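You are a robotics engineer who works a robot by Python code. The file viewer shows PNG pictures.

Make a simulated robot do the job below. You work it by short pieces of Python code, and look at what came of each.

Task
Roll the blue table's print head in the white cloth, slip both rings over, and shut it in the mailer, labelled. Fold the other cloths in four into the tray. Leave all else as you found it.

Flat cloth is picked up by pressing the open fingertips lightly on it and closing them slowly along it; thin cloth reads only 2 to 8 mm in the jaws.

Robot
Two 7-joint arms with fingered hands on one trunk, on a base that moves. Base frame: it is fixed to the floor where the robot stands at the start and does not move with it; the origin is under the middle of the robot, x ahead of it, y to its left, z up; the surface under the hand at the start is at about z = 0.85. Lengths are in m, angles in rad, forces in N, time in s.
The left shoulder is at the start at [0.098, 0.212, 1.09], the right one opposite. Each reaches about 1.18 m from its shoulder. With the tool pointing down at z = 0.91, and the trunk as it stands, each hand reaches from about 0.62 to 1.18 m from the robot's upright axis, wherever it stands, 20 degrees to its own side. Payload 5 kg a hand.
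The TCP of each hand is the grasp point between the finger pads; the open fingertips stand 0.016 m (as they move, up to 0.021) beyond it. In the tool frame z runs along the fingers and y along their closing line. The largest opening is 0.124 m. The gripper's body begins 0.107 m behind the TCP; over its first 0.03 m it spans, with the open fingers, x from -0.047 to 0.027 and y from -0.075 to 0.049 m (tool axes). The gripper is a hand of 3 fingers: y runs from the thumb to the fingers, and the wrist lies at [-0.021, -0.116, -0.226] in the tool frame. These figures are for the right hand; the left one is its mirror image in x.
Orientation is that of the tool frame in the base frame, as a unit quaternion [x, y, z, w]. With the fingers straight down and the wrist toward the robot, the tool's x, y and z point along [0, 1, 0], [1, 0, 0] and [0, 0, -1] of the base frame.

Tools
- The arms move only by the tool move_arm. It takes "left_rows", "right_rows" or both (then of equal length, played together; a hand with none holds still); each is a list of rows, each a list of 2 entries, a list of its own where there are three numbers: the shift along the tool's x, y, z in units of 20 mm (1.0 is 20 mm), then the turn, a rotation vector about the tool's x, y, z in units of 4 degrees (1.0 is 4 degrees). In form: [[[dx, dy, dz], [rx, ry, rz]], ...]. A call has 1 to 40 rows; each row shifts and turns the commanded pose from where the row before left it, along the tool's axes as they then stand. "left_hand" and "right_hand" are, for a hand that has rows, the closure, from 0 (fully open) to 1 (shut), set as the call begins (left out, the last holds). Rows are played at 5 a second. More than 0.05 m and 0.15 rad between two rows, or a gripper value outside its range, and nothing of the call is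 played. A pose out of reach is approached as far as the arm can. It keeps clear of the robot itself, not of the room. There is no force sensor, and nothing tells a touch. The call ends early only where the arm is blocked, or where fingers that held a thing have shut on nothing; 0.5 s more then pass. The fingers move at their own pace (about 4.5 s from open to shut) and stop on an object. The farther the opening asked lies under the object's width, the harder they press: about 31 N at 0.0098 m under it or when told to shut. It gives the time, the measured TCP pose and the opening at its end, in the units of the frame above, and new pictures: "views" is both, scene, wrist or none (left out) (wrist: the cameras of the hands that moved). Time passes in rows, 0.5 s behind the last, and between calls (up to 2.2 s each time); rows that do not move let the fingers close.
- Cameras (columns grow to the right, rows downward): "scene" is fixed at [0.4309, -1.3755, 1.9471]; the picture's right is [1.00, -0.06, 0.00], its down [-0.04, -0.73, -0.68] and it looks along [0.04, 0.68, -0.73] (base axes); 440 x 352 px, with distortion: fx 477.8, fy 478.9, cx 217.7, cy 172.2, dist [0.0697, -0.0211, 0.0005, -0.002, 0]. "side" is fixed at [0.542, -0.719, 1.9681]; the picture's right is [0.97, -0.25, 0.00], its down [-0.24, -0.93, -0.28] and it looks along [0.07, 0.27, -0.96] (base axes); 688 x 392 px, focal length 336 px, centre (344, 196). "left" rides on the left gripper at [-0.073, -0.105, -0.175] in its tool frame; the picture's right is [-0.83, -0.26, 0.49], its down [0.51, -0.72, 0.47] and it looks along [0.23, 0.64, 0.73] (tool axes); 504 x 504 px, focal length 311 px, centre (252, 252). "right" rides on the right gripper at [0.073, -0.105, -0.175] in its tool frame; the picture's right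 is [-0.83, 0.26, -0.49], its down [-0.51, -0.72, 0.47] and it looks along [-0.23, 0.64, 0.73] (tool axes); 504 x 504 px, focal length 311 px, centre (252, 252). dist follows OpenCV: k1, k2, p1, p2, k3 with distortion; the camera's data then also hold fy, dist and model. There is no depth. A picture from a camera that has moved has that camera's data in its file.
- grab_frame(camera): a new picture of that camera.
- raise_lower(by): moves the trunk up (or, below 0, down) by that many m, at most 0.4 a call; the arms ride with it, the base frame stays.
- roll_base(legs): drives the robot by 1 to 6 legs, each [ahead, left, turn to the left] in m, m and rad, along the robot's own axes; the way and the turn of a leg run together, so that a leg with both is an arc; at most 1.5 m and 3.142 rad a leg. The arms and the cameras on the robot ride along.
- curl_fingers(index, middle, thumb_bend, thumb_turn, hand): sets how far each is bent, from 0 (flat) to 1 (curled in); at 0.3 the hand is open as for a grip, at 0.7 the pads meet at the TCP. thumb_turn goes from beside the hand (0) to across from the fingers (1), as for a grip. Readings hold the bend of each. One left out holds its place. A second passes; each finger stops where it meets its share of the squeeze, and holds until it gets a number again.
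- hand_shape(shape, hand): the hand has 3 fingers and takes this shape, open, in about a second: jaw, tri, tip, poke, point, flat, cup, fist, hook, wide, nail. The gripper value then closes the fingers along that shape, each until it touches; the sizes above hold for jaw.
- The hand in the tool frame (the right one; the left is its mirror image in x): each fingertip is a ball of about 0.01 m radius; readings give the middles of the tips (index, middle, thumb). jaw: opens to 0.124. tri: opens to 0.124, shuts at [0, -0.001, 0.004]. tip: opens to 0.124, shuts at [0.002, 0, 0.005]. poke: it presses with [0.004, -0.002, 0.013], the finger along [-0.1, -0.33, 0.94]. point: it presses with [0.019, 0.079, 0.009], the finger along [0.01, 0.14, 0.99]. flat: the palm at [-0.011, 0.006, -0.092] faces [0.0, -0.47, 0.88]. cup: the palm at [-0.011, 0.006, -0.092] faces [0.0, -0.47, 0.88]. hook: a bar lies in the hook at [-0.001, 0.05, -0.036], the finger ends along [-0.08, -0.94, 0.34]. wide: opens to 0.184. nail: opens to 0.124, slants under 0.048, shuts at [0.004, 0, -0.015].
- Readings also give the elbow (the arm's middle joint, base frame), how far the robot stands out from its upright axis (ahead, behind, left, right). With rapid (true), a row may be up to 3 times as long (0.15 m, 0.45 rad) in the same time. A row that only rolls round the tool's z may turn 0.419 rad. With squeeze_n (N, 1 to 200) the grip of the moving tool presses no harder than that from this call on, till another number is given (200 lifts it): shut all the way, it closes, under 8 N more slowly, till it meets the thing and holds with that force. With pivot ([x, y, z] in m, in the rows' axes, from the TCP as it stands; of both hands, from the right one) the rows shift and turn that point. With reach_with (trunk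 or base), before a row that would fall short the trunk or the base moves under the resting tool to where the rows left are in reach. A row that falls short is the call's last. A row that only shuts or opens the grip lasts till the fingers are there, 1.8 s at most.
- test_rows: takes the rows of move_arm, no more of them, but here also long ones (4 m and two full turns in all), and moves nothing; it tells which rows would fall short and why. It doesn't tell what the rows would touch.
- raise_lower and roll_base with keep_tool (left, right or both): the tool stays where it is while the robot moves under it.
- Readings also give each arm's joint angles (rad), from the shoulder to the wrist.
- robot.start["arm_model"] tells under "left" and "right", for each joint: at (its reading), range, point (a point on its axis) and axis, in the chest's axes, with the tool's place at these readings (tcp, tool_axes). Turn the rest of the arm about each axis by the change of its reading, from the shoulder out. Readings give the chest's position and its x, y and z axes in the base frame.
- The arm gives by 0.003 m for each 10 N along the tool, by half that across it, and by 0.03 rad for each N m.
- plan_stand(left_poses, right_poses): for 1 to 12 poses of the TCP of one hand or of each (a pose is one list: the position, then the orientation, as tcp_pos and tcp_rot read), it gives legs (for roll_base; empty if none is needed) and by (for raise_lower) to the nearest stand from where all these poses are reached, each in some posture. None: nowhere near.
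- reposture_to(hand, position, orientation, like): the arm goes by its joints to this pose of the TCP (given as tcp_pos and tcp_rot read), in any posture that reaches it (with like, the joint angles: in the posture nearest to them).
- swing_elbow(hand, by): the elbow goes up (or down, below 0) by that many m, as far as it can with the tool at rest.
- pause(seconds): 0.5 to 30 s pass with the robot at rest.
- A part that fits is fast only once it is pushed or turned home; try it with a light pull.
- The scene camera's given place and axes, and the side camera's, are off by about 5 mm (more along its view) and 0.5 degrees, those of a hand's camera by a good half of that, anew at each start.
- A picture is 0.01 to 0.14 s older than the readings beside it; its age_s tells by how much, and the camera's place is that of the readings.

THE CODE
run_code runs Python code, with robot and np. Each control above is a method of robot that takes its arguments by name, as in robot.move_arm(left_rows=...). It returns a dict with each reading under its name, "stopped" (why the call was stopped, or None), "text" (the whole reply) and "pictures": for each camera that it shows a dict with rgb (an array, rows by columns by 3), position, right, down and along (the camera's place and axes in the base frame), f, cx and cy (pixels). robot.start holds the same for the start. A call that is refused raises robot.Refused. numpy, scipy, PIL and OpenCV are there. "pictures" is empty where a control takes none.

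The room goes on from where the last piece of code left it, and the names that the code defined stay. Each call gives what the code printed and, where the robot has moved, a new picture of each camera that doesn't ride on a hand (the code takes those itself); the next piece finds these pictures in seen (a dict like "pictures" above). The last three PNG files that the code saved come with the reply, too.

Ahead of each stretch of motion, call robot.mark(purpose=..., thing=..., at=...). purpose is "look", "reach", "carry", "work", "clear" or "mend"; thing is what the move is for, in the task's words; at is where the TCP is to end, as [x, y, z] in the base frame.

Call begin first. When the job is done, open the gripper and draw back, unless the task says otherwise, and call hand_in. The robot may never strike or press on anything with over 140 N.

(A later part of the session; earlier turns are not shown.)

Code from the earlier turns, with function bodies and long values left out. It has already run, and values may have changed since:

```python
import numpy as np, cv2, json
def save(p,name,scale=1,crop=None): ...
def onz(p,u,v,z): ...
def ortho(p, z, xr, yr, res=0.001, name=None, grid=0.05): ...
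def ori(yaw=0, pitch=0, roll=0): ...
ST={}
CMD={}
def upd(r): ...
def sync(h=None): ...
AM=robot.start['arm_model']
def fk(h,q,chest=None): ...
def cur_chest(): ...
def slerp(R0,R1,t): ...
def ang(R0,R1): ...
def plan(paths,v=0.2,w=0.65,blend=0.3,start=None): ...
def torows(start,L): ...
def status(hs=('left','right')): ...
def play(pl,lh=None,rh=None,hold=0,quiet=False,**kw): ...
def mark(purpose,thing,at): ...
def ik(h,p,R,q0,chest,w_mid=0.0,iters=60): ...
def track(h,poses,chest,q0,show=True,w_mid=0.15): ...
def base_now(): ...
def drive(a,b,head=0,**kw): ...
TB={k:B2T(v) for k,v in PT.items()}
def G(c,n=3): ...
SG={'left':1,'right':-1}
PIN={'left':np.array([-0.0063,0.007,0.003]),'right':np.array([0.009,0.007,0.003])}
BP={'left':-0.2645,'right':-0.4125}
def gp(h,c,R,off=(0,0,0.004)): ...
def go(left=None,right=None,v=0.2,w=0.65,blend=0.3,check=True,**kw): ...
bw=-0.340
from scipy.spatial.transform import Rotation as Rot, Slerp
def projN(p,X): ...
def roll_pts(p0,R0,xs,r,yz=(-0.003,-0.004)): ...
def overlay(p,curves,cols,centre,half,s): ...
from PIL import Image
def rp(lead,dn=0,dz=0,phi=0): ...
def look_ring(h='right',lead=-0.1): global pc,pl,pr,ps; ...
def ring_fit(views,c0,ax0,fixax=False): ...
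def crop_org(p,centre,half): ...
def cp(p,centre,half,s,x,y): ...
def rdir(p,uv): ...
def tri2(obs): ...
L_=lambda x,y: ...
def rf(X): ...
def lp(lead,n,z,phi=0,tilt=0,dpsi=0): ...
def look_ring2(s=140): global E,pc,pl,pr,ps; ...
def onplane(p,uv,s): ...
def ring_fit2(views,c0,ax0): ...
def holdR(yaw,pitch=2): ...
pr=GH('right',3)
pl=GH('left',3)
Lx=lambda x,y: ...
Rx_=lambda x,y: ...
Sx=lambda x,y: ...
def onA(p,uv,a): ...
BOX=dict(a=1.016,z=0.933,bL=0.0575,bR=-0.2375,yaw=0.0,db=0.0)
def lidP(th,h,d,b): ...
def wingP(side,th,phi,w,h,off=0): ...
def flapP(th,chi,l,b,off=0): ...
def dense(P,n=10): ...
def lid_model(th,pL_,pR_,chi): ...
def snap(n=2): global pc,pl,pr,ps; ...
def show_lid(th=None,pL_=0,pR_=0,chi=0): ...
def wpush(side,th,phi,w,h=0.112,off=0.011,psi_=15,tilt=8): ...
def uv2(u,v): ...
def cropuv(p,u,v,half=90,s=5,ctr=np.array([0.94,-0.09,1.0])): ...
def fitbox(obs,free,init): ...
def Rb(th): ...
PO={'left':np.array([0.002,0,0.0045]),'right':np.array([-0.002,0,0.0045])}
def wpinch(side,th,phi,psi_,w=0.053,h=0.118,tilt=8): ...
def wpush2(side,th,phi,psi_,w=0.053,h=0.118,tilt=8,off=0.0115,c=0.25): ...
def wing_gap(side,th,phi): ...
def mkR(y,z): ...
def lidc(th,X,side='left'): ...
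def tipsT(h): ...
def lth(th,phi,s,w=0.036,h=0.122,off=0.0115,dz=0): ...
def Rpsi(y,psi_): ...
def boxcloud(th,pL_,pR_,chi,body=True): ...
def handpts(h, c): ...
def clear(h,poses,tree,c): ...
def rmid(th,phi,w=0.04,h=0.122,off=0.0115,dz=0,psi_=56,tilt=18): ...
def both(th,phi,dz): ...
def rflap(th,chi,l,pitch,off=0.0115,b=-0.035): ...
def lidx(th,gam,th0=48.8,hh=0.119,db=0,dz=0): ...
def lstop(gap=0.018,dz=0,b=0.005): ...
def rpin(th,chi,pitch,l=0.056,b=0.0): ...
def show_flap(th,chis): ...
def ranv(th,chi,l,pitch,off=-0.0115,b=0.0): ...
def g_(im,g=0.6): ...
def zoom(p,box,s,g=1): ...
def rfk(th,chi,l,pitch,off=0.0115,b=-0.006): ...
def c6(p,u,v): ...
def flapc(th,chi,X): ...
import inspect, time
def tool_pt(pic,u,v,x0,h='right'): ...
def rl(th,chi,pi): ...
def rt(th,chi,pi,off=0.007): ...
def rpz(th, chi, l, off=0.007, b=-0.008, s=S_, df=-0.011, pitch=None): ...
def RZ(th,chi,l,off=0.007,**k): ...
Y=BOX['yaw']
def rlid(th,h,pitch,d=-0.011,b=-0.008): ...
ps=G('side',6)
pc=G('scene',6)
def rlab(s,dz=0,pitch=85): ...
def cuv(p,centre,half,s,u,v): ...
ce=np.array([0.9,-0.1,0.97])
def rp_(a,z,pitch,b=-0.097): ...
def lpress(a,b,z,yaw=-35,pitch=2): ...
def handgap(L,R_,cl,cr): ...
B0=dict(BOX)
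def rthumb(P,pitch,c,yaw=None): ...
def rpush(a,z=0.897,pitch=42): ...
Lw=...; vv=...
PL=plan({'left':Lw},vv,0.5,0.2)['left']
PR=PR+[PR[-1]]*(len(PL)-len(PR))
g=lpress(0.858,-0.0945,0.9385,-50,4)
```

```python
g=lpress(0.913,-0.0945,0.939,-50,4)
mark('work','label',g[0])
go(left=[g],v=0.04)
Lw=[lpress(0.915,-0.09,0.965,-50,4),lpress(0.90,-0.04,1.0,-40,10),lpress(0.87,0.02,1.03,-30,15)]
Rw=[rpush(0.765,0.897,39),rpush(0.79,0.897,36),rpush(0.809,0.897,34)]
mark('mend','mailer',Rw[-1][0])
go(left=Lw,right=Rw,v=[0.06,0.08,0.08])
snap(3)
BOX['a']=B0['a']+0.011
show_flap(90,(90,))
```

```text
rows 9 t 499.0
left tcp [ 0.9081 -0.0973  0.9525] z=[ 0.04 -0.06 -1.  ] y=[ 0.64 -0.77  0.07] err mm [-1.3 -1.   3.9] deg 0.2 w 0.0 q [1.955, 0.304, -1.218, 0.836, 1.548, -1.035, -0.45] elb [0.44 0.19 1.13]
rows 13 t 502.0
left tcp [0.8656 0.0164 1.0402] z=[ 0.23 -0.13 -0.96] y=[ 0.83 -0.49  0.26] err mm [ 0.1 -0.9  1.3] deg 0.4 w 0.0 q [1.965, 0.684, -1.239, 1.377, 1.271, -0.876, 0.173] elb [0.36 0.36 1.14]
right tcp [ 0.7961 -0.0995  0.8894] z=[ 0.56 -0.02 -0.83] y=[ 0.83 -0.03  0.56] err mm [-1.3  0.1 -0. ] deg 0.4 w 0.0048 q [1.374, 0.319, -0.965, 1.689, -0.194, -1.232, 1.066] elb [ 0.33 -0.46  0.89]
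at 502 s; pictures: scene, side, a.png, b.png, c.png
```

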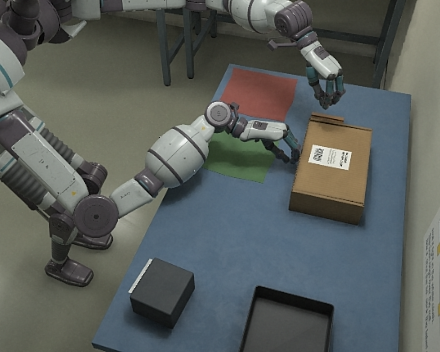

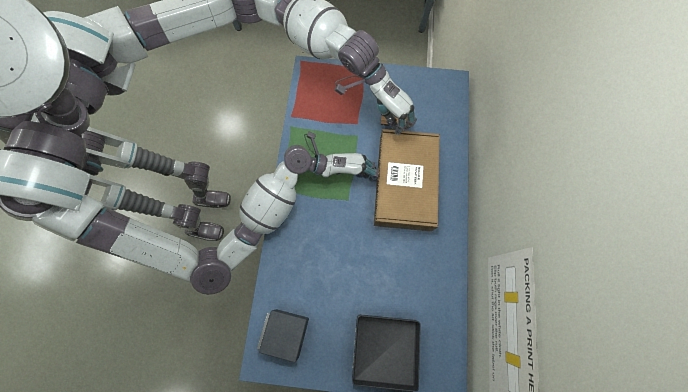

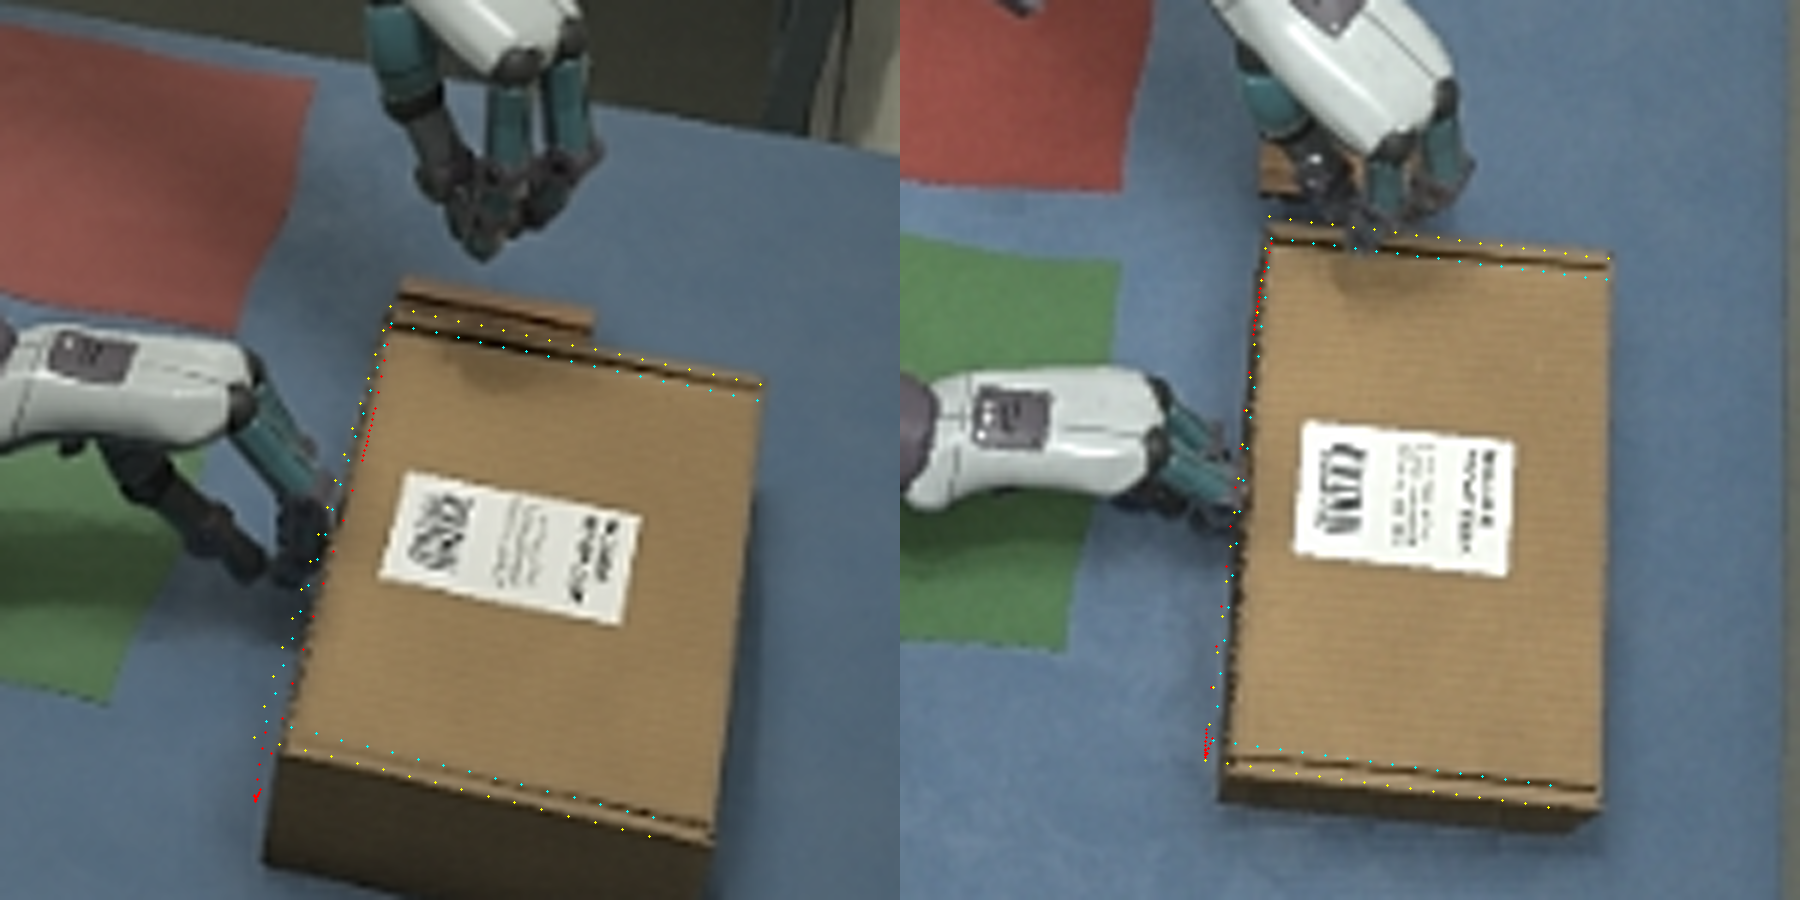

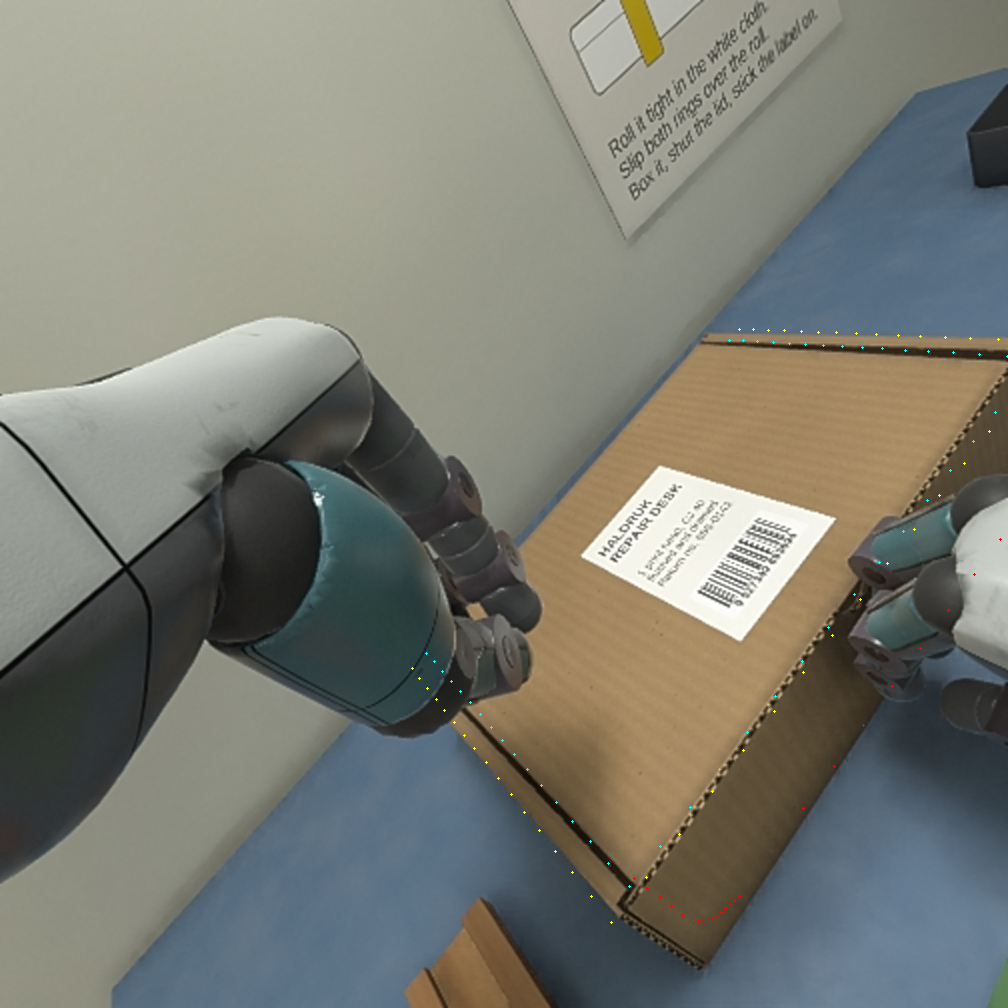

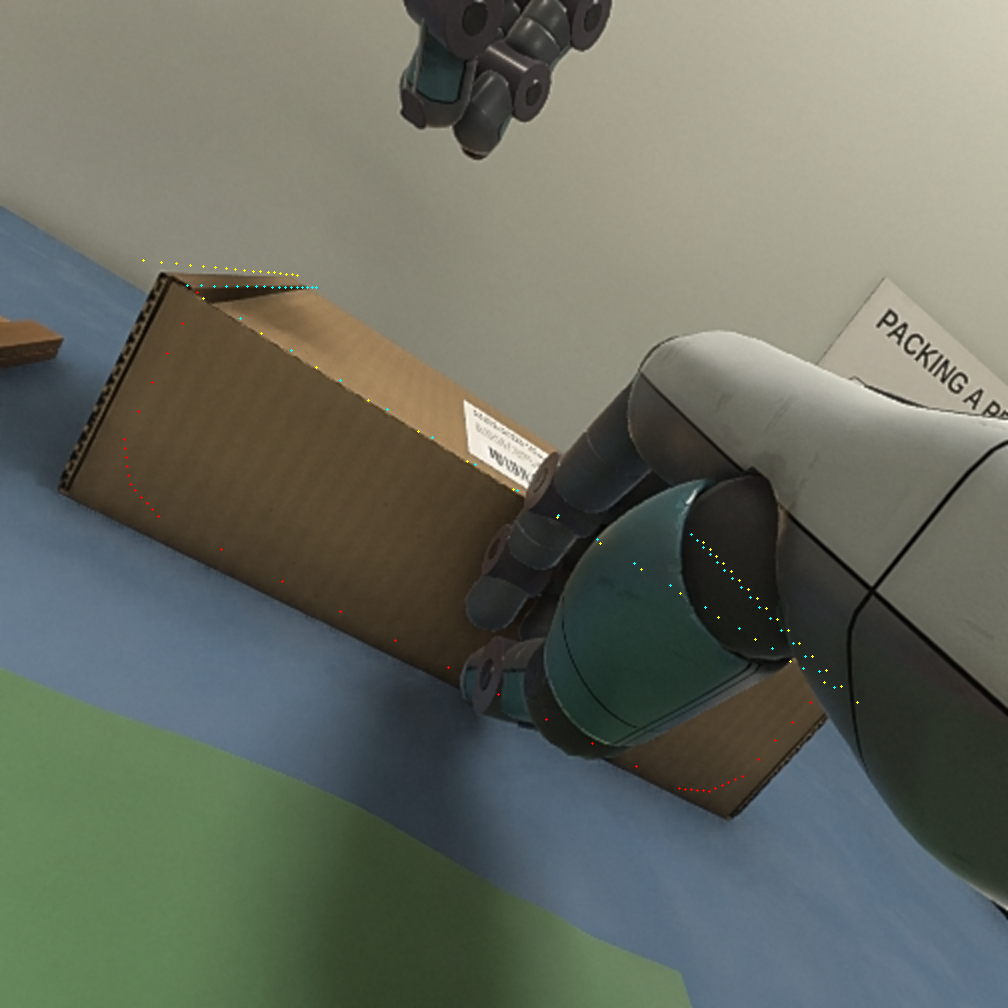

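```python
print(TB, PIN, BP, bw, PO, SG)
for h in('left','right'): print([j['range'] for j in robot.start['arm_model'][h]['joints']] if 'joints' in robot.start['arm_model'][h] else robot.start['arm_model'][h])
print(cur_chest(), base_now(), ST['trunk travel left (down, up)'])
```

```text
{'tFL': array([1.15126671, 0.3928904 , 0.84796058]), 'rFL': array([0.7427529 , 0.36789838, 0.84985254]), 'rFR': array([0.74206205, 0.11752449, 0.84994502]), 'rNR': array([0.49118361, 0.12173299, 0.84986444]), 'rNL': array([0.49167529, 0.3692342 , 0.84982532]), 'gFL': array([0.74596681, 0.07169815, 0.84961834]), 'gFR': array([ 0.73617177, -0.18042502,  0.84968421]), 'gNR': array([ 0.4846777 , -0.16695513,  0.8498439 ]), 'gNL': array([0.49745137, 0.08471948, 0.84987418]), 'wFL': array([ 0.79847329, -0.21530569,  0.84987707]), 'wFR': array([ 0.7942126 , -0.46953483,  0.84980399]), 'wNL': array([ 0.49661994, -0.20750554,  0.8498439 ]), 'wNR': array([ 0.49214271, -0.46151193,  0.84973673]), 'ringA': array([0.85178328, 0.25483046, 0.87392474]), 'ringB': array([ 0.84763857, -0.44308061,  0.87285117]), 'bNLt': array([0.82366395, 0.06806263, 0.93548251]), 'bNRt': array([ 0.8228, -0.2478,  0.9355]), 'bNRb': array([ 0.82299738, -0.24857476,  0.84808425]), 'bNLb': array([0.82381606, 0.07061944, 0.8478439 ])} {'left': array([-0.0063,  0.007 ,  0.003 ]), 'right': array([0.009, 0.007, 0.003])} {'left': -0.2762, 'right': -0.4094} -0.34 {'left': array([0.002 , 0.    , 0.0045]), 'right': array([-0.002 ,  0.    ,  0.0045])} {'left': 1, 'right': -1}
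{'at': [2.39075, 0.42429, -1.33622, 1.76069, 1.16832, -1.68232, 1.26257], 'range': [[-1.15192, 2.96706], [-0.40143, 2.56563], [-2.56563, 2.56563], [0.03491, 2.51327], [-2.86234, 2.86234], [-2.00713, 2.00713], [-3.00197, 3.00197]], 'point': [[0.02, 0.1279, 0.0], [0.02, 0.2117, 0.0], [0.1092, 0.2708, 0.0956], [0.3211, 0.3768, 0.335], [0.3415, 0.2514, 0.4064], [0.3367, -0.0334, 0.5017], [0.3893, -0.0332, 0.4857]], 'axis': [[0.0, -1.0, 0.0], [-0.7312, 0.0, 0.6822], [-0.6217, -0.4117, -0.6663], [0.7764, -0.2117, -0.5936], [0.016, 0.9482, -0.3173], [-0.2756, -0.3009, -0.913], [-0.9569, -0.0041, 0.2903]], 'slides': [False, False, False, False, False, False, False], 'tcp': [0.5633, -0.0536, 0.3877], 'tool_axes': [[-0.0032, 1.0, 0.0036], [0.8077, 0.0005, 0.5896], [0.5896, 0.0048, -0.8077]]}
{'at': [1.14284, 2.38796, -0.82327, 1.93505, -0.65886, 0.62797, 2.68903], 'range': [[-1.15192, 2.96706], [-0.40143, 2.56563], [-2.56563, 2.56563], [0.03491, 2.51327], [-2.86234, 2.86234], [-2.00713, 2.00713], [-3.00197, 3.00197]], 'point': [[0.02, -0.128, 0.0], [0.02, -0.2117, 0.0], [-0.0752, -0.31, 0.0434], [-0.2708, -0.5583, 0.1595], [-0.1527, -0.6243, 0.2138], [0.1255, -0.7011, 0.2966], [0.1782, -0.7011, 0.2808]], 'axis': [[0.0, -1.0, 0.0], [-0.415, 0.0, -0.9098], [-0.6634, -0.6844, 0.3026], [-0.1189, 0.4957, 0.8603], [0.9266, -0.2559, 0.2755], [0.1244, 0.9001, 0.4176], [0.9583, 0.0002, -0.2857]], 'slides': [False, False, False, False, False, False, False], 'tcp': [0.3525, -0.6798, 0.1837], 'tool_axes': [[-0.0006, 1.0, -0.0015], [0.8049, 0.0014, 0.5934], [0.5934, -0.0009, -0.8049]]}
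(array([-0.04397985, -0.12731509,  1.1963    ]), array([[ 8.58013094e-01,  3.12146860e-03,  5.13691020e-01],
       [-2.58259422e-03,  1.00000647e+00, -1.64482975e-03],
       [-5.13700000e-01,  1.00000000e-04,  8.58000000e-01]])) (array([-0.10944387, -0.12829551]), np.float64(-0.2837764042227177)) [-0.38, 0.183]
at 502 s; pictures: none, as the robot has not moved
```

```python
PPT={'left':np.array([0.002,0,0.004]),'right':np.array([-0.002,0,0.004])}
def pair(a,b,z,psi,pitch,half=0.103,yl=0,yr=25):
    e=np.array([-np.sin(np.radians(psi)),np.cos(np.radians(psi)),0]); c=np.array([a,b,z])
    return {'left':gp('left',c+half*e,ori(psi+yl,pitch,0),PPT['left']),'right':gp('right',c-half*e,ori(psi+yr,pitch,0),PPT['right'])}
def chest_at(a,b,dz=0,head=0):
    p,R=cur_chest(); (a0,b0),h0=base_now(); Rh=Rot.from_euler('z',head-h0,degrees=True).as_matrix()
    return np.array([a,b,0])+Rh@(p-np.array([a0,b0,0]))+[0,0,dz],Rh@R
def sim(seq,chest,q0=None,hs=('left','right')):
    return {h:track(h,[s[h] for s in seq],chest,q0[h] if q0 else ST[h+'_joint angles']) for h in hs}
def fold1(bc,b0,pi=35):
    return [pair(0.60,bc,0.95,0,40),pair(0.51,bc,0.86,0,50),pair(0.467,bc,0.852,0,50),pair(0.55,bc,1.0,-10,40),pair(0.58,(bc+b0)/2,1.11,-50,30),pair(0.58,b0+0.03,1.11,-90,30),pair(0.58,b0-0.13,0.97,-90,pi),pair(0.58,b0-0.02,0.872,-90,pi+5)]
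for B in[(-0.2,0.03)]:
    ch=chest_at(*B); print('green'); q=sim(fold1(-0.041,-0.30),ch); print('red'); q=sim(fold1(0.245,-0.08),ch,q)
```

```text
green
l [0.6  0.06 0.96] err 0.000 q [ 1.57  0.63 -1.25  2.09 -0.12 -1.41  1.33] marg 0.42 j4 elb [0.24 0.5  0.98] wr [0.36 0.08 1.06]
l [0.51 0.06 0.87] err 0.000 q [ 1.27  0.66 -1.31  2.19 -0.62 -1.4   1.44] marg 0.33 j4 elb [0.15 0.51 0.89] wr [0.26 0.08 0.92]
l [0.46 0.06 0.86] err 0.000 q [ 1.16  0.66 -1.28  2.26 -0.7  -1.42  1.39] marg 0.26 j4 elb [0.12 0.51 0.87] wr [0.22 0.08 0.92]
l [0.57 0.06 1.01] err 0.000 q [ 1.44  0.66 -1.01  2.21  0.01 -1.28  1.09] marg 0.31 j4 elb [0.21 0.51 0.96] wr [0.34 0.12 1.11]
l [ 0.66 -0.11  1.12] err 0.000 q [ 1.89  0.46 -1.12  1.64  1.09 -0.79  0.31] marg 0.86 j2 elb [0.32 0.43 1.11] wr [0.54 0.07 1.26]
l [ 0.68 -0.27  1.12] err 0.000 q [ 1.96 -0.05 -0.93  0.79  1.89 -1.12 -0.94] marg 0.35 j2 elb [0.36 0.19 1.13] wr [ 0.7  -0.06  1.26]
l [ 0.68 -0.43  0.98] err 0.026 q [ 1.98 -0.4  -0.66  0.03  1.85 -1.05 -1.49] marg 0.00 j2 elb [0.31 0.05 1.1 ] wr [ 0.69 -0.18  1.09]
l [ 0.68 -0.32  0.88] err 0.008 q [ 1.65 -0.22 -0.67  0.52  1.81 -1.07 -1.44] marg 0.18 j2 elb [0.31 0.12 1.01] wr [ 0.7  -0.09  0.98]
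r [ 0.6  -0.15  0.95] err 0.000 q [ 1.27  1.03 -0.86  2.06  0.34 -0.55  0.88] marg 0.46 j4 elb [ 0.08 -0.58  1.  ] wr [ 0.4  -0.27  1.05]
r [ 0.51 -0.15  0.86] err 0.000 q [ 0.66  0.93 -0.49  2.15 -0.26 -0.35  1.12] marg 0.36 j4 elb [-0.05 -0.55  0.89] wr [ 0.29 -0.27  0.91]
r [ 0.46 -0.15  0.85] err 0.000 q [ 0.51  0.93 -0.41  2.23 -0.32 -0.35  1.14] marg 0.28 j4 elb [-0.09 -0.56  0.89] wr [ 0.25 -0.27  0.91]
r [ 0.53 -0.15  1.  ] err 0.000 q [ 1.12  1.   -0.65  2.31  0.22 -0.92  0.96] marg 0.20 j4 elb [ 0.06 -0.57  0.97] wr [ 0.31 -0.23  1.1 ]
r [ 0.5  -0.24  1.11] err 0.000 q [ 1.49  0.85 -0.68  2.35  0.24 -1.93  1.11] marg 0.08 j6 elb [ 0.17 -0.53  1.02] wr [ 0.3  -0.17  1.25]
r [ 0.48 -0.27  1.11] err 0.083 q [ 2.73  0.72 -2.15  2.16  1.07 -2.01  2.3 ] marg 0.00 j6 elb [ 0.2  -0.48  1.39] wr [ 0.37 -0.09  1.25]
r [ 0.48 -0.43  0.97] err 0.037 q [ 2.16  1.12 -1.86  2.17  0.37 -2.01  2.02] marg 0.00 j6 elb [ 0.12 -0.6   1.19] wr [ 0.36 -0.24  1.09]
r [ 0.48 -0.32  0.87] err 0.094 q [ 2.08  0.8  -2.04  2.09  0.44 -2.01  2.36] marg 0.00 j6 elb [ 0.24 -0.5   1.16] wr [ 0.36 -0.12  0.97]
red
l [0.6  0.34 0.96] err 0.000 q [ 0.82  0.63 -0.12  2.12  0.21 -0.97  0.5 ] marg 0.39 j4 elb [0.02 0.52 0.82] wr [0.36 0.36 1.06]
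l [0.51 0.34 0.87] err 0.000 q [ 0.4   0.51  0.01  2.22 -0.05 -0.57  0.55] marg 0.30 j4 elb [-0.14  0.48  0.77] wr [0.26 0.36 0.92]
l [0.46 0.34 0.86] err 0.000 q [ 0.29  0.5   0.05  2.29 -0.08 -0.54  0.56] marg 0.22 j4 elb [-0.19  0.47  0.77] wr [0.22 0.36 0.92]
l [0.57 0.34 1.01] err 0.000 q [ 0.83  0.89 -0.15  2.18  0.49 -0.86  0.54] marg 0.33 j4 elb [0.   0.61 0.91] wr [0.34 0.4  1.11]
l [0.66 0.15 1.12] err 0.000 q [ 1.58  0.69 -0.62  1.7   1.38 -1.01 -0.18] marg 0.81 j4 elb [0.23 0.53 1.02] wr [0.54 0.32 1.26]
l [ 0.68 -0.05  1.12] err 0.000 q [ 1.8   0.24 -0.69  1.08  1.81 -1.35 -0.91] marg 0.64 j2 elb [0.34 0.33 1.07] wr [0.7  0.16 1.26]
l [ 0.68 -0.21  0.98] err 0.000 q [ 1.67  0.02 -0.73  0.92  1.76 -1.15 -1.1 ] marg 0.42 j2 elb [0.33 0.23 1.  ] wr [0.7  0.01 1.1 ]
l [ 0.68 -0.1   0.88] err 0.000 q [ 1.5   0.13 -0.62  0.94  1.84 -1.22 -1.31] marg 0.54 j2 elb [0.29 0.29 0.94] wr [0.7  0.13 0.98]
r [0.6  0.14 0.95] err 0.000 q [ 1.84  0.58 -1.56  1.98 -0.02 -0.98  1.46] marg 0.54 j4 elb [ 0.29 -0.41  1.07] wr [0.4  0.02 1.05]
r [0.51 0.14 0.86] err 0.000 q [ 1.46  0.61 -1.5   2.08 -0.55 -1.02  1.55] marg 0.43 j4 elb [ 0.21 -0.42  0.94] wr [0.29 0.01 0.91]
r [0.46 0.14 0.85] err 0.000 q [ 1.37  0.61 -1.47  2.16 -0.61 -1.06  1.49] marg 0.36 j4 elb [ 0.19 -0.43  0.91] wr [0.25 0.01 0.91]
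r [0.53 0.14 1.  ] err 0.000 q [ 1.57  0.47 -1.22  2.16 -0.06 -1.39  1.19] marg 0.35 j4 elb [ 0.27 -0.36  0.97] wr [0.31 0.06 1.1 ]
r [0.5  0.01 1.11] err 0.096 q [ 1.56  0.2  -0.88  2.18 -0.26 -2.01  0.94] marg 0.00 j6 elb [ 0.3  -0.25  0.96] wr [0.29 0.09 1.25]
r [ 0.48 -0.05  1.11] err 0.004 q [ 1.21 -0.39 -0.43  1.94 -1.52 -1.97  0.49] marg 0.01 j2 elb [0.18 0.02 0.86] wr [0.37 0.13 1.25]
r [ 0.48 -0.21  0.97] err 0.000 q [ 0.89 -0.17 -0.27  2.11 -1.32 -1.7   0.64] marg 0.23 j2 elb [ 0.08 -0.09  0.76] wr [ 0.36 -0.02  1.09]
r [ 0.48 -0.1   0.87] err 0.000 q [ 0.76 -0.21 -0.46  1.9  -1.49 -1.7   0.96] marg 0.19 j2 elb [ 0.02 -0.06  0.74] wr [0.36 0.1  0.97]
at 502 s; pictures: none, as the robot has not moved
```

```python
pc=G('scene',2); ps=G('side',2)
for uv in[(167,84),(190,83),(188,72),(238,47),(375,90)]: print(uv,onz(pc,*uv,0).round(2))
for uv in[(236,30),(265,14),(424,30)]: print('side',uv,onz(ps,*uv,0).round(2))
def score(seq,chest,q0,hs=('left','right'),w_mid=0.15):
    out={}; mm=9; 
    for h in hs:
        q=np.array(q0[h]); p0,R0,_,_=fk(h,q,chest); rg=np.array(AM[h]['range'])
        for i,s in enumerate(seq):
            p,R=s[h]; n=int(max(np.linalg.norm(p-p0)/0.07,ang(R0,R)/0.25))+1
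            for k in range(1,n+1):
                q,e,pts=ik(h,p0+(p-p0)*k/n,slerp(R0,R,k/n),q,chest,w_mid,8)
                if i>0 or k==n:
                    m=np.minimum(q-rg[:,0],rg[:,1]-q); m[3]=min(rg[3,1]-q[3]+0.08,q[3]-0.35); mm=min(mm,m.min()-10*e)
            p0,R0=p,R
        out[h]=q
    return mm,out
def fold1(bc,b0,pi=42,yl=5,yr=30):
    k=dict(yl=yl,yr=yr)
    return [pair(0.60,bc,0.95,0,45,**k),pair(0.467,bc,0.852,0,50,**k),pair(0.55,bc,1.0,-10,45,**k),pair(0.58,(bc+b0)/2,1.11,-50,pi,**k),pair(0.58,b0+0.03,1.11,-90,pi,**k),pair(0.58,b0-0.13,0.97,-90,pi,**k),pair(0.58,b0-0.02,0.872,-90,pi,**k)]
Q0={'left':[1.57,0.63,-1.25,2.09,-0.12,-1.41,1.33],'right':[1.3,0.5,-1.0,2.0,-0.3,-1.0,1.2]}
t0=time.time(); res=[]
for hd in(0,-20,-35,-50):
    for a in(-0.25,-0.15):
        for db in(0.1,0.25,0.4):
            m,_=score(fold1(-0.041,-0.10),chest_at(a,-0.041+db,0,hd),Q0); res.append((round(m,2),hd,a,db))
print(sorted(res)[::-1],time.time()-t0)
```

```text
(167, 84) [-0.18  1.23 -0.  ]
(190, 83) [-0.04  1.29  0.  ]
(188, 72) [-0.09  1.4   0.  ]
(238, 47) [0.15 1.79 0.  ]
(375, 90) [1.14 1.56 0.  ]
side (236, 30) [-0.2   1.22 -0.  ]
side (265, 14) [-0.02  1.38  0.  ]
side (424, 30) [1.13 1.36 0.  ]
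[(np.float64(0.1), -50, -0.25, 0.4), (np.float64(0.05), -35, -0.25, 0.4), (np.float64(0.01), -50, -0.15, 0.4), (np.float64(-0.0), -50, -0.25, 0.25), (np.float64(-0.12), 0, -0.25, 0.1), (np.float64(-0.15), -20, -0.25, 0.1), (np.float64(-0.22), -35, -0.15, 0.25), (np.float64(-0.25), -20, -0.15, 0.1), (np.float64(-0.25), -35, -0.25, 0.25), (np.float64(-0.25), -35, -0.25, 0.1), (np.float64(-0.32), -20, -0.25, 0.25), (np.float64(-0.38), -20, -0.25, 0.4), (np.float64(-0.39), -20, -0.15, 0.25), (np.float64(-0.4), 0, -0.15, 0.25), (np.float64(-0.41), -35, -0.15, 0.4), (np.float64(-0.5), -50, -0.15, 0.25), (np.float64(-0.51), 0, -0.15, 0.1), (np.float64(-0.69), 0, -0.25, 0.25), (np.float64(-0.8), -20, -0.15, 0.4), (np.float64(-1.27), -50, -0.15, 0.1), (np.float64(-1.46), -50, -0.25, 0.1), (np.float64(-2.22), 0, -0.25, 0.4), (np.float64(-2.35), -35, -0.15, 0.1), (np.float64(-13.34), 0, -0.15, 0.4)] 1.3484461307525635
at 502 s; pictures: none, as the robot has not moved
```

```python
rng=np.random.default_rng(0); res=[]; t0=time.time()
while time.time()-t0<45:
    hd=rng.uniform(-55,0); a=rng.uniform(-0.35,-0.05); db=rng.uniform(0,0.5); dz=rng.choice([0,0.08,0.16]); pi=rng.choice([35,45,55]); yr=rng.choice([25,35]); yl=rng.choice([0,10]); d0=rng.uniform(-0.3,0.1)
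    m,_=score(fold1(-0.041,-0.041+d0,pi,yl,yr),chest_at(a,-0.041+db,dz,hd),Q0); res.append((round(float(m),2),round(hd),round(a,2),round(db,2),float(dz),int(pi),int(yl),int(yr),round(d0,2)))
print(len(res)); [print(r) for r in sorted(res)[::-1][:25]]
```

```text
757
(0.32, -14, -0.2, 0.18, 0.16, 55, 10, 35, -0.15)
(0.32, -15, -0.18, 0.04, 0.16, 55, 0, 35, -0.14)
(0.32, -31, -0.19, 0.29, 0.16, 55, 0, 25, -0.08)
(0.31, -16, -0.16, 0.17, 0.16, 55, 10, 25, -0.1)
(0.31, -17, -0.23, 0.07, 0.08, 55, 10, 35, -0.18)
(0.3, -21, -0.18, 0.19, 0.16, 55, 10, 25, -0.14)
(0.29, -22, -0.19, 0.0, 0.16, 55, 0, 25, -0.26)
(0.28, -24, -0.26, 0.14, 0.08, 55, 10, 35, -0.09)
(0.27, -26, -0.1, 0.24, 0.16, 45, 0, 35, -0.24)
(0.27, -34, -0.19, 0.33, 0.16, 45, 0, 25, -0.11)
(0.26, -25, -0.16, 0.41, 0.16, 45, 0, 25, 0.09)
(0.26, -26, -0.21, 0.11, 0.08, 55, 0, 35, -0.2)
(0.26, -31, -0.23, 0.29, 0.16, 55, 10, 35, -0.06)
(0.26, -32, -0.13, 0.36, 0.16, 55, 0, 25, -0.01)
(0.26, -37, -0.2, 0.05, 0.16, 45, 0, 35, -0.24)
(0.26, -39, -0.17, 0.31, 0.16, 55, 0, 25, -0.14)
(0.24, -23, -0.22, 0.3, 0.08, 55, 10, 25, -0.08)
(0.24, -33, -0.08, 0.28, 0.16, 45, 0, 35, -0.09)
(0.24, -40, -0.13, 0.28, 0.16, 55, 0, 35, -0.14)
(0.23, -36, -0.06, 0.31, 0.16, 35, 0, 35, -0.29)
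(0.22, -41, -0.12, 0.38, 0.16, 55, 0, 35, -0.0)
(0.22, -51, -0.09, 0.31, 0.16, 55, 10, 25, -0.16)
(0.22, -54, -0.11, 0.31, 0.16, 45, 10, 25, -0.22)
(0.21, -13, -0.19, 0.34, 0.16, 55, 0, 35, 0.07)
(0.21, -30, -0.25, 0.11, 0.0, 55, 0, 35, -0.26)
at 502 s; pictures: none, as the robot has not moved
```

```python
def fold1(bc,b0,yl=5,yr=30):
    k=dict(yl=yl,yr=yr)
    return [pair(0.56,bc,0.95,0,48,**k),pair(0.467,bc,0.852,0,50,**k),pair(0.55,bc,1.0,-10,54,**k),pair(0.58,(bc+b0)/2,1.11,-50,56,**k),pair(0.58,b0+0.03,1.105,-90,56,**k),pair(0.58,b0-0.13,0.97,-90,52,**k),pair(0.58,b0-0.02,0.872,-90,42,**k),pair(0.58,b0+0.02,0.93,-85,42,**k)]
def fold2(bc,y=28):
    k=dict(half=0.041,yl=-y,yr=y)
    return [pair(0.50,bc,0.92,0,48,**k),pair(0.467,bc,0.852,0,52,**k),pair(0.56,bc-0.02,1.02,0,50,**k),pair(0.68,(bc-0.638)/2,1.16,0,48,**k),pair(0.80,-0.638,1.13,0,45,**k),pair(0.965,-0.638,0.985,0,42,**k),pair(0.86,-0.638,0.90,0,35,**k),pair(0.80,-0.62,0.97,0,40,**k)]
res=[]; t0=time.time()
while time.time()-t0<30:
    hd=rng.uniform(-40,0); a=rng.uniform(-0.28,-0.05); b=rng.uniform(-0.05,0.35); g0=rng.uniform(-0.33,-0.15); r0=rng.uniform(g0+0.2,g0+0.32)
    ch=chest_at(a-0.02,b,0.16,hd)
    m1,q=score(fold1(-0.041,g0),ch,Q0); m2,_=score(fold1(0.245,r0),ch,q); res.append((round(float(min(m1,m2)),2),round(float(m1),2),round(float(m2),2),round(hd),round(a,2),round(b,2),round(g0,2),round(r0,2)))
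print(len(res)); [print(r) for r in sorted(res)[::-1][:12]]
res=[]; t0=time.time()
while time.time()-t0<20:
    hd=rng.uniform(-30,15); a=rng.uniform(-0.2,0.05); b=rng.uniform(-0.6,-0.2)
    ch=chest_at(a-0.02,b,0.16,hd)
    m1,q=score(fold2(-0.33),ch,Q0); m2,_=score(fold2(-0.10),ch,q); res.append((round(float(min(m1,m2)),2),round(float(m1),2),round(float(m2),2),round(hd),round(a,2),round(b,2)))
print(len(res)); [print(r) for r in sorted(res)[::-1][:12]]
```

```text
250
(0.19, 0.27, 0.19, -19, -0.11, 0.09, -0.32, -0.1)
(0.19, 0.26, 0.19, -27, -0.12, 0.18, -0.29, -0.06)
(0.18, 0.21, 0.18, -25, -0.08, 0.34, -0.19, 0.06)
(0.18, 0.18, 0.18, -37, -0.13, 0.35, -0.21, 0.01)
(0.16, 0.26, 0.16, -21, -0.07, 0.21, -0.29, 0.01)
(0.16, 0.19, 0.16, -37, -0.09, 0.34, -0.21, 0.04)
(0.16, 0.18, 0.16, -15, -0.06, 0.21, -0.25, -0.03)
(0.15, 0.28, 0.15, -23, -0.13, 0.23, -0.18, 0.03)
(0.15, 0.2, 0.15, -29, -0.07, 0.32, -0.26, 0.04)
(0.15, 0.15, 0.17, -9, -0.08, 0.2, -0.2, 0.06)
(0.14, 0.21, 0.14, -23, -0.06, 0.19, -0.25, -0.05)
(0.14, 0.21, 0.14, -23, -0.07, 0.1, -0.3, -0.06)
136
(0.35, 0.38, 0.35, 5, -0.08, -0.53)
(0.34, 0.39, 0.34, 2, -0.09, -0.5)
(0.29, 0.29, 0.3, -6, -0.08, -0.31)
(0.28, 0.33, 0.28, -2, -0.07, -0.54)
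(0.28, 0.28, 0.32, -1, -0.05, -0.52)
(0.27, 0.27, 0.3, 9, -0.06, -0.59)
(0.27, 0.27, 0.28, 5, -0.01, -0.59)
(0.26, 0.28, 0.26, 3, -0.14, -0.56)
(0.26, 0.26, 0.36, -1, -0.05, -0.47)
(0.25, 0.38, 0.25, -6, -0.12, -0.51)
(0.25, 0.36, 0.25, -1, -0.14, -0.53)
(0.25, 0.25, 0.31, 6, -0.06, -0.39)
at 502 s; pictures: none, as the robot has not moved
```

```python
g=(CMD['right'][0]+np.array([-0.05,0,0.03]),ori(8,38,0))
mark('clear','mailer',g[0])
go(right=[g],v=0.12)
mark('reach','green cloth',np.array([0.5,-0.04,0.9]))
r=robot.raise_lower(by=0.16); upd(r); sync(); print(r['stopped'],ST['trunk travel left (down, up)']); status(); print(cur_chest())
drive(-0.115,0.14,-22)
print(cur_chest())
snap(3)
save(pl,'b.png',2); save(pr,'c.png',2)
```

```text
rows 4 t 503.4
right tcp [ 0.7466 -0.0999  0.9192] z=[ 0.61  0.09 -0.79] y=[0.78 0.11 0.62] err mm [-0.8 -0.4 -0.2] deg 0.4 w 0.0048 q [1.347, 0.443, -0.974, 1.88, -0.126, -1.129, 1.025] elb [ 0.31 -0.52  0.89]
None [-0.54, 0.023]
left tcp [0.8674 0.0173 1.1983] z=[ 0.22 -0.13 -0.97] y=[ 0.84 -0.48  0.26] err mm [0. 0. 0.] deg 0.0 w 0.0 q [1.44, 0.45, -0.766, 1.14, 1.054, -1.072, -0.094] elb [0.34 0.27 1.23]
right tcp [ 0.7493 -0.0998  1.0777] z=[ 0.61  0.09 -0.78] y=[0.78 0.11 0.62] err mm [0. 0. 0.] deg 0.0 w 0.0048 q [0.799, 0.126, -0.538, 1.714, -0.169, -0.955, 0.541] elb [ 0.2  -0.38  0.98]
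(array([-0.10132903, -0.126878  ,  1.3611    ]), array([[ 9.76493121e-01,  3.12146860e-03,  2.15589280e-01],
       [-3.01061313e-03,  1.00000647e+00, -4.81822051e-04],
       [-2.15600000e-01, -2.00000000e-04,  9.76500000e-01]]))
stopped None base (array([-0.11307659,  0.14081638]), np.float64(-21.597806383089342)) t 509.3
left tcp [ 0.843  -0.0828  1.2001] z=[ 0.16 -0.21 -0.97] y=[ 0.6  -0.76  0.26] err mm [0. 0. 0.] deg 0.0 w 0.0 q [1.44, 0.45, -0.766, 1.138, 1.054, -1.072, -0.094] elb [0.45 0.34 1.23]
right tcp [ 0.6903 -0.1475  1.0793] z=[ 0.6  -0.14 -0.78] y=[ 0.76 -0.18  0.62] err mm [0. 0. 0.] deg 0.0 w 0.0048 q [0.799, 0.126, -0.538, 1.712, -0.169, -0.956, 0.541] elb [ 0.08 -0.21  0.98]
(array([-0.1110626 ,  0.14113861,  1.3615    ]), array([[ 9.06878184e-01,  3.71958209e-01,  1.98064943e-01],
       [-3.63484649e-01,  9.28273715e-01, -7.90158120e-02],
       [-2.13200000e-01, -4.00000000e-04,  9.77000000e-01]]))
at 509 s; pictures: scene, side, b.png, c.png
```

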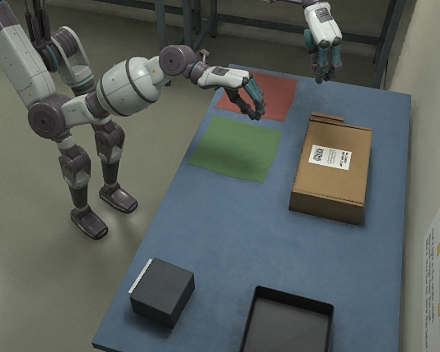

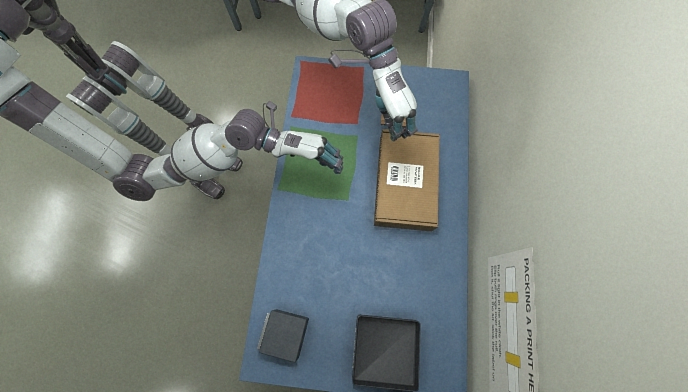

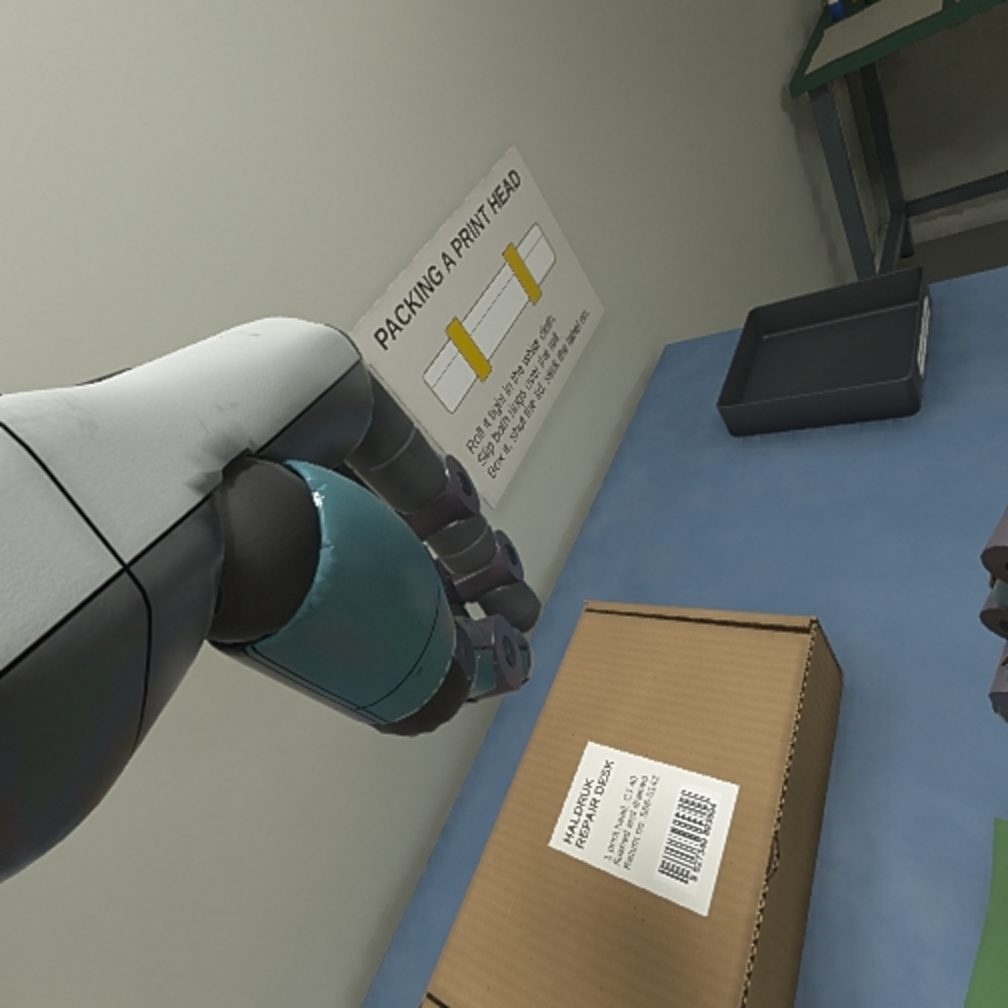

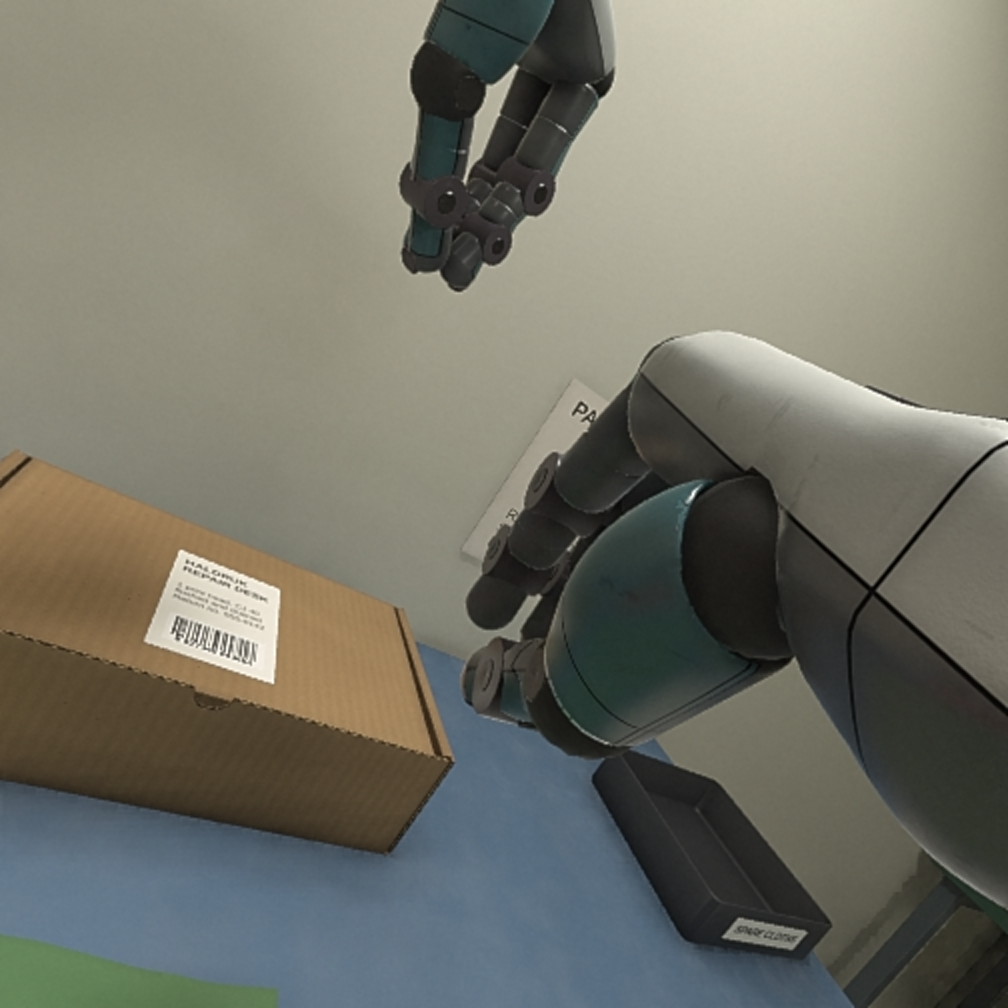

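```python
Qn={h:ST[h+'_joint angles'] for h in('left','right')}
for g0 in(-0.2,-0.24,-0.27,-0.3):
    m,q=score(fold1(-0.041,g0),cur_chest(),Qn); print('green',g0,round(m,2),[ (r0,round(score(fold1(0.245,r0),cur_chest(),q)[0],2)) for r0 in(g0+0.18,g0+0.22,g0+0.26)])
q=sim(fold1(-0.041,-0.26),cur_chest()); print(); q=sim(fold1(0.245,-0.06),cur_chest(),q)
ps=G('side',5); pc=G('scene',5)
Image.fromarray(np.hstack([ortho(ps,0.85,(0.44,0.78),(-0.22,0.42),0.0007,None,0.02),ortho(pc,0.85,(0.44,0.78),(-0.22,0.42),0.0007,None,0.02)])).save('a.png')
```

```text
green -0.2 0.12 [(-0.020000000000000018, np.float64(0.14)), (0.01999999999999999, np.float64(0.1)), (0.06, np.float64(0.05))]
green -0.24 0.14 [(-0.06, np.float64(0.18)), (-0.01999999999999999, np.float64(0.13)), (0.020000000000000018, np.float64(0.09))]
green -0.27 0.1 [(-0.09000000000000002, np.float64(0.2)), (-0.05000000000000002, np.float64(0.16)), (-0.010000000000000009, np.float64(0.12))]
green -0.3 -0.15 [(-0.12, np.float64(0.23)), (-0.07999999999999999, np.float64(0.19)), (-0.03999999999999998, np.float64(0.15))]
l [0.56 0.06 0.96] err 0.000 q [ 0.46  0.49 -0.79  2.05 -0.91 -1.42  1.3 ] marg 0.47 j4 elb [0.18 0.47 0.94] wr [0.31 0.06 1.02]
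l [0.46 0.06 0.86] err 0.000 q [ 0.22  0.41 -0.81  1.97 -1.22 -1.36  1.46] marg 0.54 j4 elb [0.07 0.48 0.91] wr [0.22 0.06 0.92]
l [0.56 0.06 1.01] err 0.000 q [ 0.35  0.5  -0.63  2.13 -0.92 -1.13  1.22] marg 0.38 j4 elb [0.14 0.49 0.93] wr [0.32 0.1  1.05]
l [ 0.66 -0.09  1.12] err 0.000 q [ 0.82  0.68 -0.77  1.91 -0.24 -0.47  1.09] marg 0.61 j4 elb [0.32 0.5  1.05] wr [0.49 0.11 1.15]
l [ 0.68 -0.23  1.11] err 0.000 q [ 1.4   0.55 -1.38  1.25  0.06  0.45  1.19] marg 0.95 j2 elb [0.44 0.39 1.2 ] wr [0.68 0.02 1.14]
l [ 0.68 -0.39  0.98] err 0.000 q [ 1.34  0.07 -1.37  0.58 -0.02  0.63  1.12] marg 0.48 j2 elb [0.39 0.17 1.16] wr [ 0.68 -0.14  1.03]
l [ 0.68 -0.28  0.88] err 0.000 q [ 1.29  0.27 -1.46  0.78 -0.11  0.57  1.2 ] marg 0.67 j2 elb [0.41 0.26 1.14] wr [ 0.68 -0.04  0.97]
l [ 0.68 -0.23  0.94] err 0.000 q [ 1.32  0.47 -1.47  1.12 -0.12  0.34  1.28] marg 0.87 j2 elb [0.42 0.36 1.16] wr [0.66 0.01 1.03]
r [ 0.56 -0.15  0.95] err 0.000 q [ 1.06  0.8  -1.31  1.67  0.75  0.14  0.29] marg 0.84 j4 elb [-0.04 -0.46  1.13] wr [ 0.36 -0.29  1.01]
r [ 0.46 -0.15  0.85] err 0.000 q [ 0.8   0.85 -1.23  1.69  0.7   0.31  0.18] marg 0.83 j4 elb [-0.11 -0.45  1.08] wr [ 0.26 -0.29  0.91]
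r [ 0.53 -0.15  1.  ] err 0.000 q [ 0.58  0.66 -0.68  1.88  0.76 -0.12 -0.02] marg 0.64 j4 elb [-0.12 -0.38  1.  ] wr [ 0.3  -0.25  1.04]
r [ 0.5  -0.22  1.11] err 0.000 q [ 0.28 -0.08 -0.13  2.18 -0.16 -0.64  0.05] marg 0.32 j2 elb [-0.09 -0.05  0.88] wr [ 0.26 -0.15  1.14]
r [ 0.48 -0.23  1.1 ] err 0.000 q [ 0.38 -0.12 -0.43  2.01 -1.35 -1.15  0.88] marg 0.28 j2 elb [-0.04 -0.04  0.9 ] wr [ 0.33 -0.02  1.13]
r [ 0.48 -0.39  0.97] err 0.000 q [ 0.39  0.18 -0.32  1.81 -1.11 -1.08  1.17] marg 0.58 j2 elb [-0.09 -0.18  0.9 ] wr [ 0.34 -0.19  1.02]
r [ 0.48 -0.28  0.87] err 0.000 q [ 0.34  0.08 -0.44  1.74 -1.13 -1.2   1.22] marg 0.48 j2 elb [-0.09 -0.12  0.89] wr [ 0.34 -0.09  0.96]
r [ 0.48 -0.25  0.93] err 0.000 q [ 0.35  0.09 -0.48  1.88 -1.04 -1.22  1.08] marg 0.49 j2 elb [-0.09 -0.12  0.89] wr [ 0.33 -0.07  1.02]

l [0.56 0.34 0.96] err 0.000 q [-0.17  0.81 -0.13  2.24 -0.78 -1.02  1.48] marg 0.27 j4 elb [0.03 0.68 1.04] wr [0.31 0.34 1.02]
l [0.46 0.34 0.86] err 0.000 q [-0.36  0.64 -0.18  2.16 -1.2  -0.94  1.71] marg 0.35 j4 elb [-0.08  0.66  1.01] wr [0.22 0.34 0.92]
l [0.56 0.34 1.01] err 0.000 q [-0.27  0.87  0.01  2.26 -0.83 -0.8   1.57] marg 0.25 j4 elb [0.02 0.71 1.07] wr [0.32 0.38 1.05]
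l [0.66 0.16 1.12] err 0.000 q [ 0.4   1.1  -0.38  2.03 -0.45 -0.17  1.52] marg 0.49 j4 elb [0.21 0.69 1.14] wr [0.49 0.35 1.15]
l [ 0.68 -0.03  1.11] err 0.000 q [ 1.07  0.82 -0.92  1.46 -0.41  0.63  1.54] marg 1.06 j4 elb [0.37 0.53 1.15] wr [0.68 0.22 1.14]
l [ 0.68 -0.19  0.98] err 0.000 q [ 1.1   0.48 -1.03  1.13 -0.48  0.6   1.4 ] marg 0.89 j2 elb [0.38 0.38 1.09] wr [0.68 0.06 1.03]
l [ 0.68 -0.08  0.88] err 0.000 q [ 1.05  0.62 -1.11  1.14 -0.52  0.65  1.41] marg 1.02 j2 elb [0.37 0.45 1.1 ] wr [0.68 0.16 0.97]
l [ 0.68 -0.03  0.94] err 0.000 q [ 1.06  0.78 -1.12  1.36 -0.52  0.5   1.52] marg 1.15 j4 elb [0.36 0.52 1.13] wr [0.66 0.21 1.03]
r [0.56 0.14 0.95] err 0.000 q [ 0.8   0.37 -1.14  1.79 -0.17 -0.32  0.85] marg 0.73 j4 elb [ 0.02 -0.29  0.98] wr [ 0.36 -0.    1.01]
r [0.46 0.14 0.85] err 0.000 q [ 0.46  0.38 -0.99  1.8  -0.39 -0.13  0.81] marg 0.71 j4 elb [-0.11 -0.25  0.92] wr [ 0.26 -0.01  0.91]
r [0.53 0.14 1.  ] err 0.000 q [ 0.57  0.28 -0.95  1.94 -0.38 -0.45  0.79] marg 0.57 j4 elb [-0.04 -0.23  0.93] wr [0.3  0.03 1.04]
r [0.5  0.02 1.11] err 0.000 q [ 0.39  0.02 -0.8   2.14 -0.95 -1.    0.79] marg 0.37 j4 elb [-0.07 -0.09  0.89] wr [0.26 0.09 1.14]
r [ 0.48 -0.03  1.1 ] err 0.000 q [ 0.46 -0.18 -0.83  1.88 -1.53 -1.52  0.97] marg 0.22 j2 elb [-0.   -0.01  0.91] wr [0.33 0.18 1.13]
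r [ 0.48 -0.19  0.97] err 0.000 q [ 0.38  0.06 -0.64  1.84 -1.32 -1.37  1.19] marg 0.46 j2 elb [-0.07 -0.11  0.89] wr [0.34 0.01 1.02]
r [ 0.48 -0.08  0.87] err 0.000 q [ 0.33 -0.08 -0.72  1.67 -1.32 -1.45  1.3 ] marg 0.32 j2 elb [-0.07 -0.04  0.89] wr [0.34 0.11 0.96]
r [ 0.48 -0.05  0.93] err 0.000 q [ 0.34 -0.09 -0.77  1.79 -1.28 -1.45  1.16] marg 0.31 j2 elb [-0.07 -0.03  0.89] wr [0.33 0.13 1.02]
at 509 s; pictures: a.png
```

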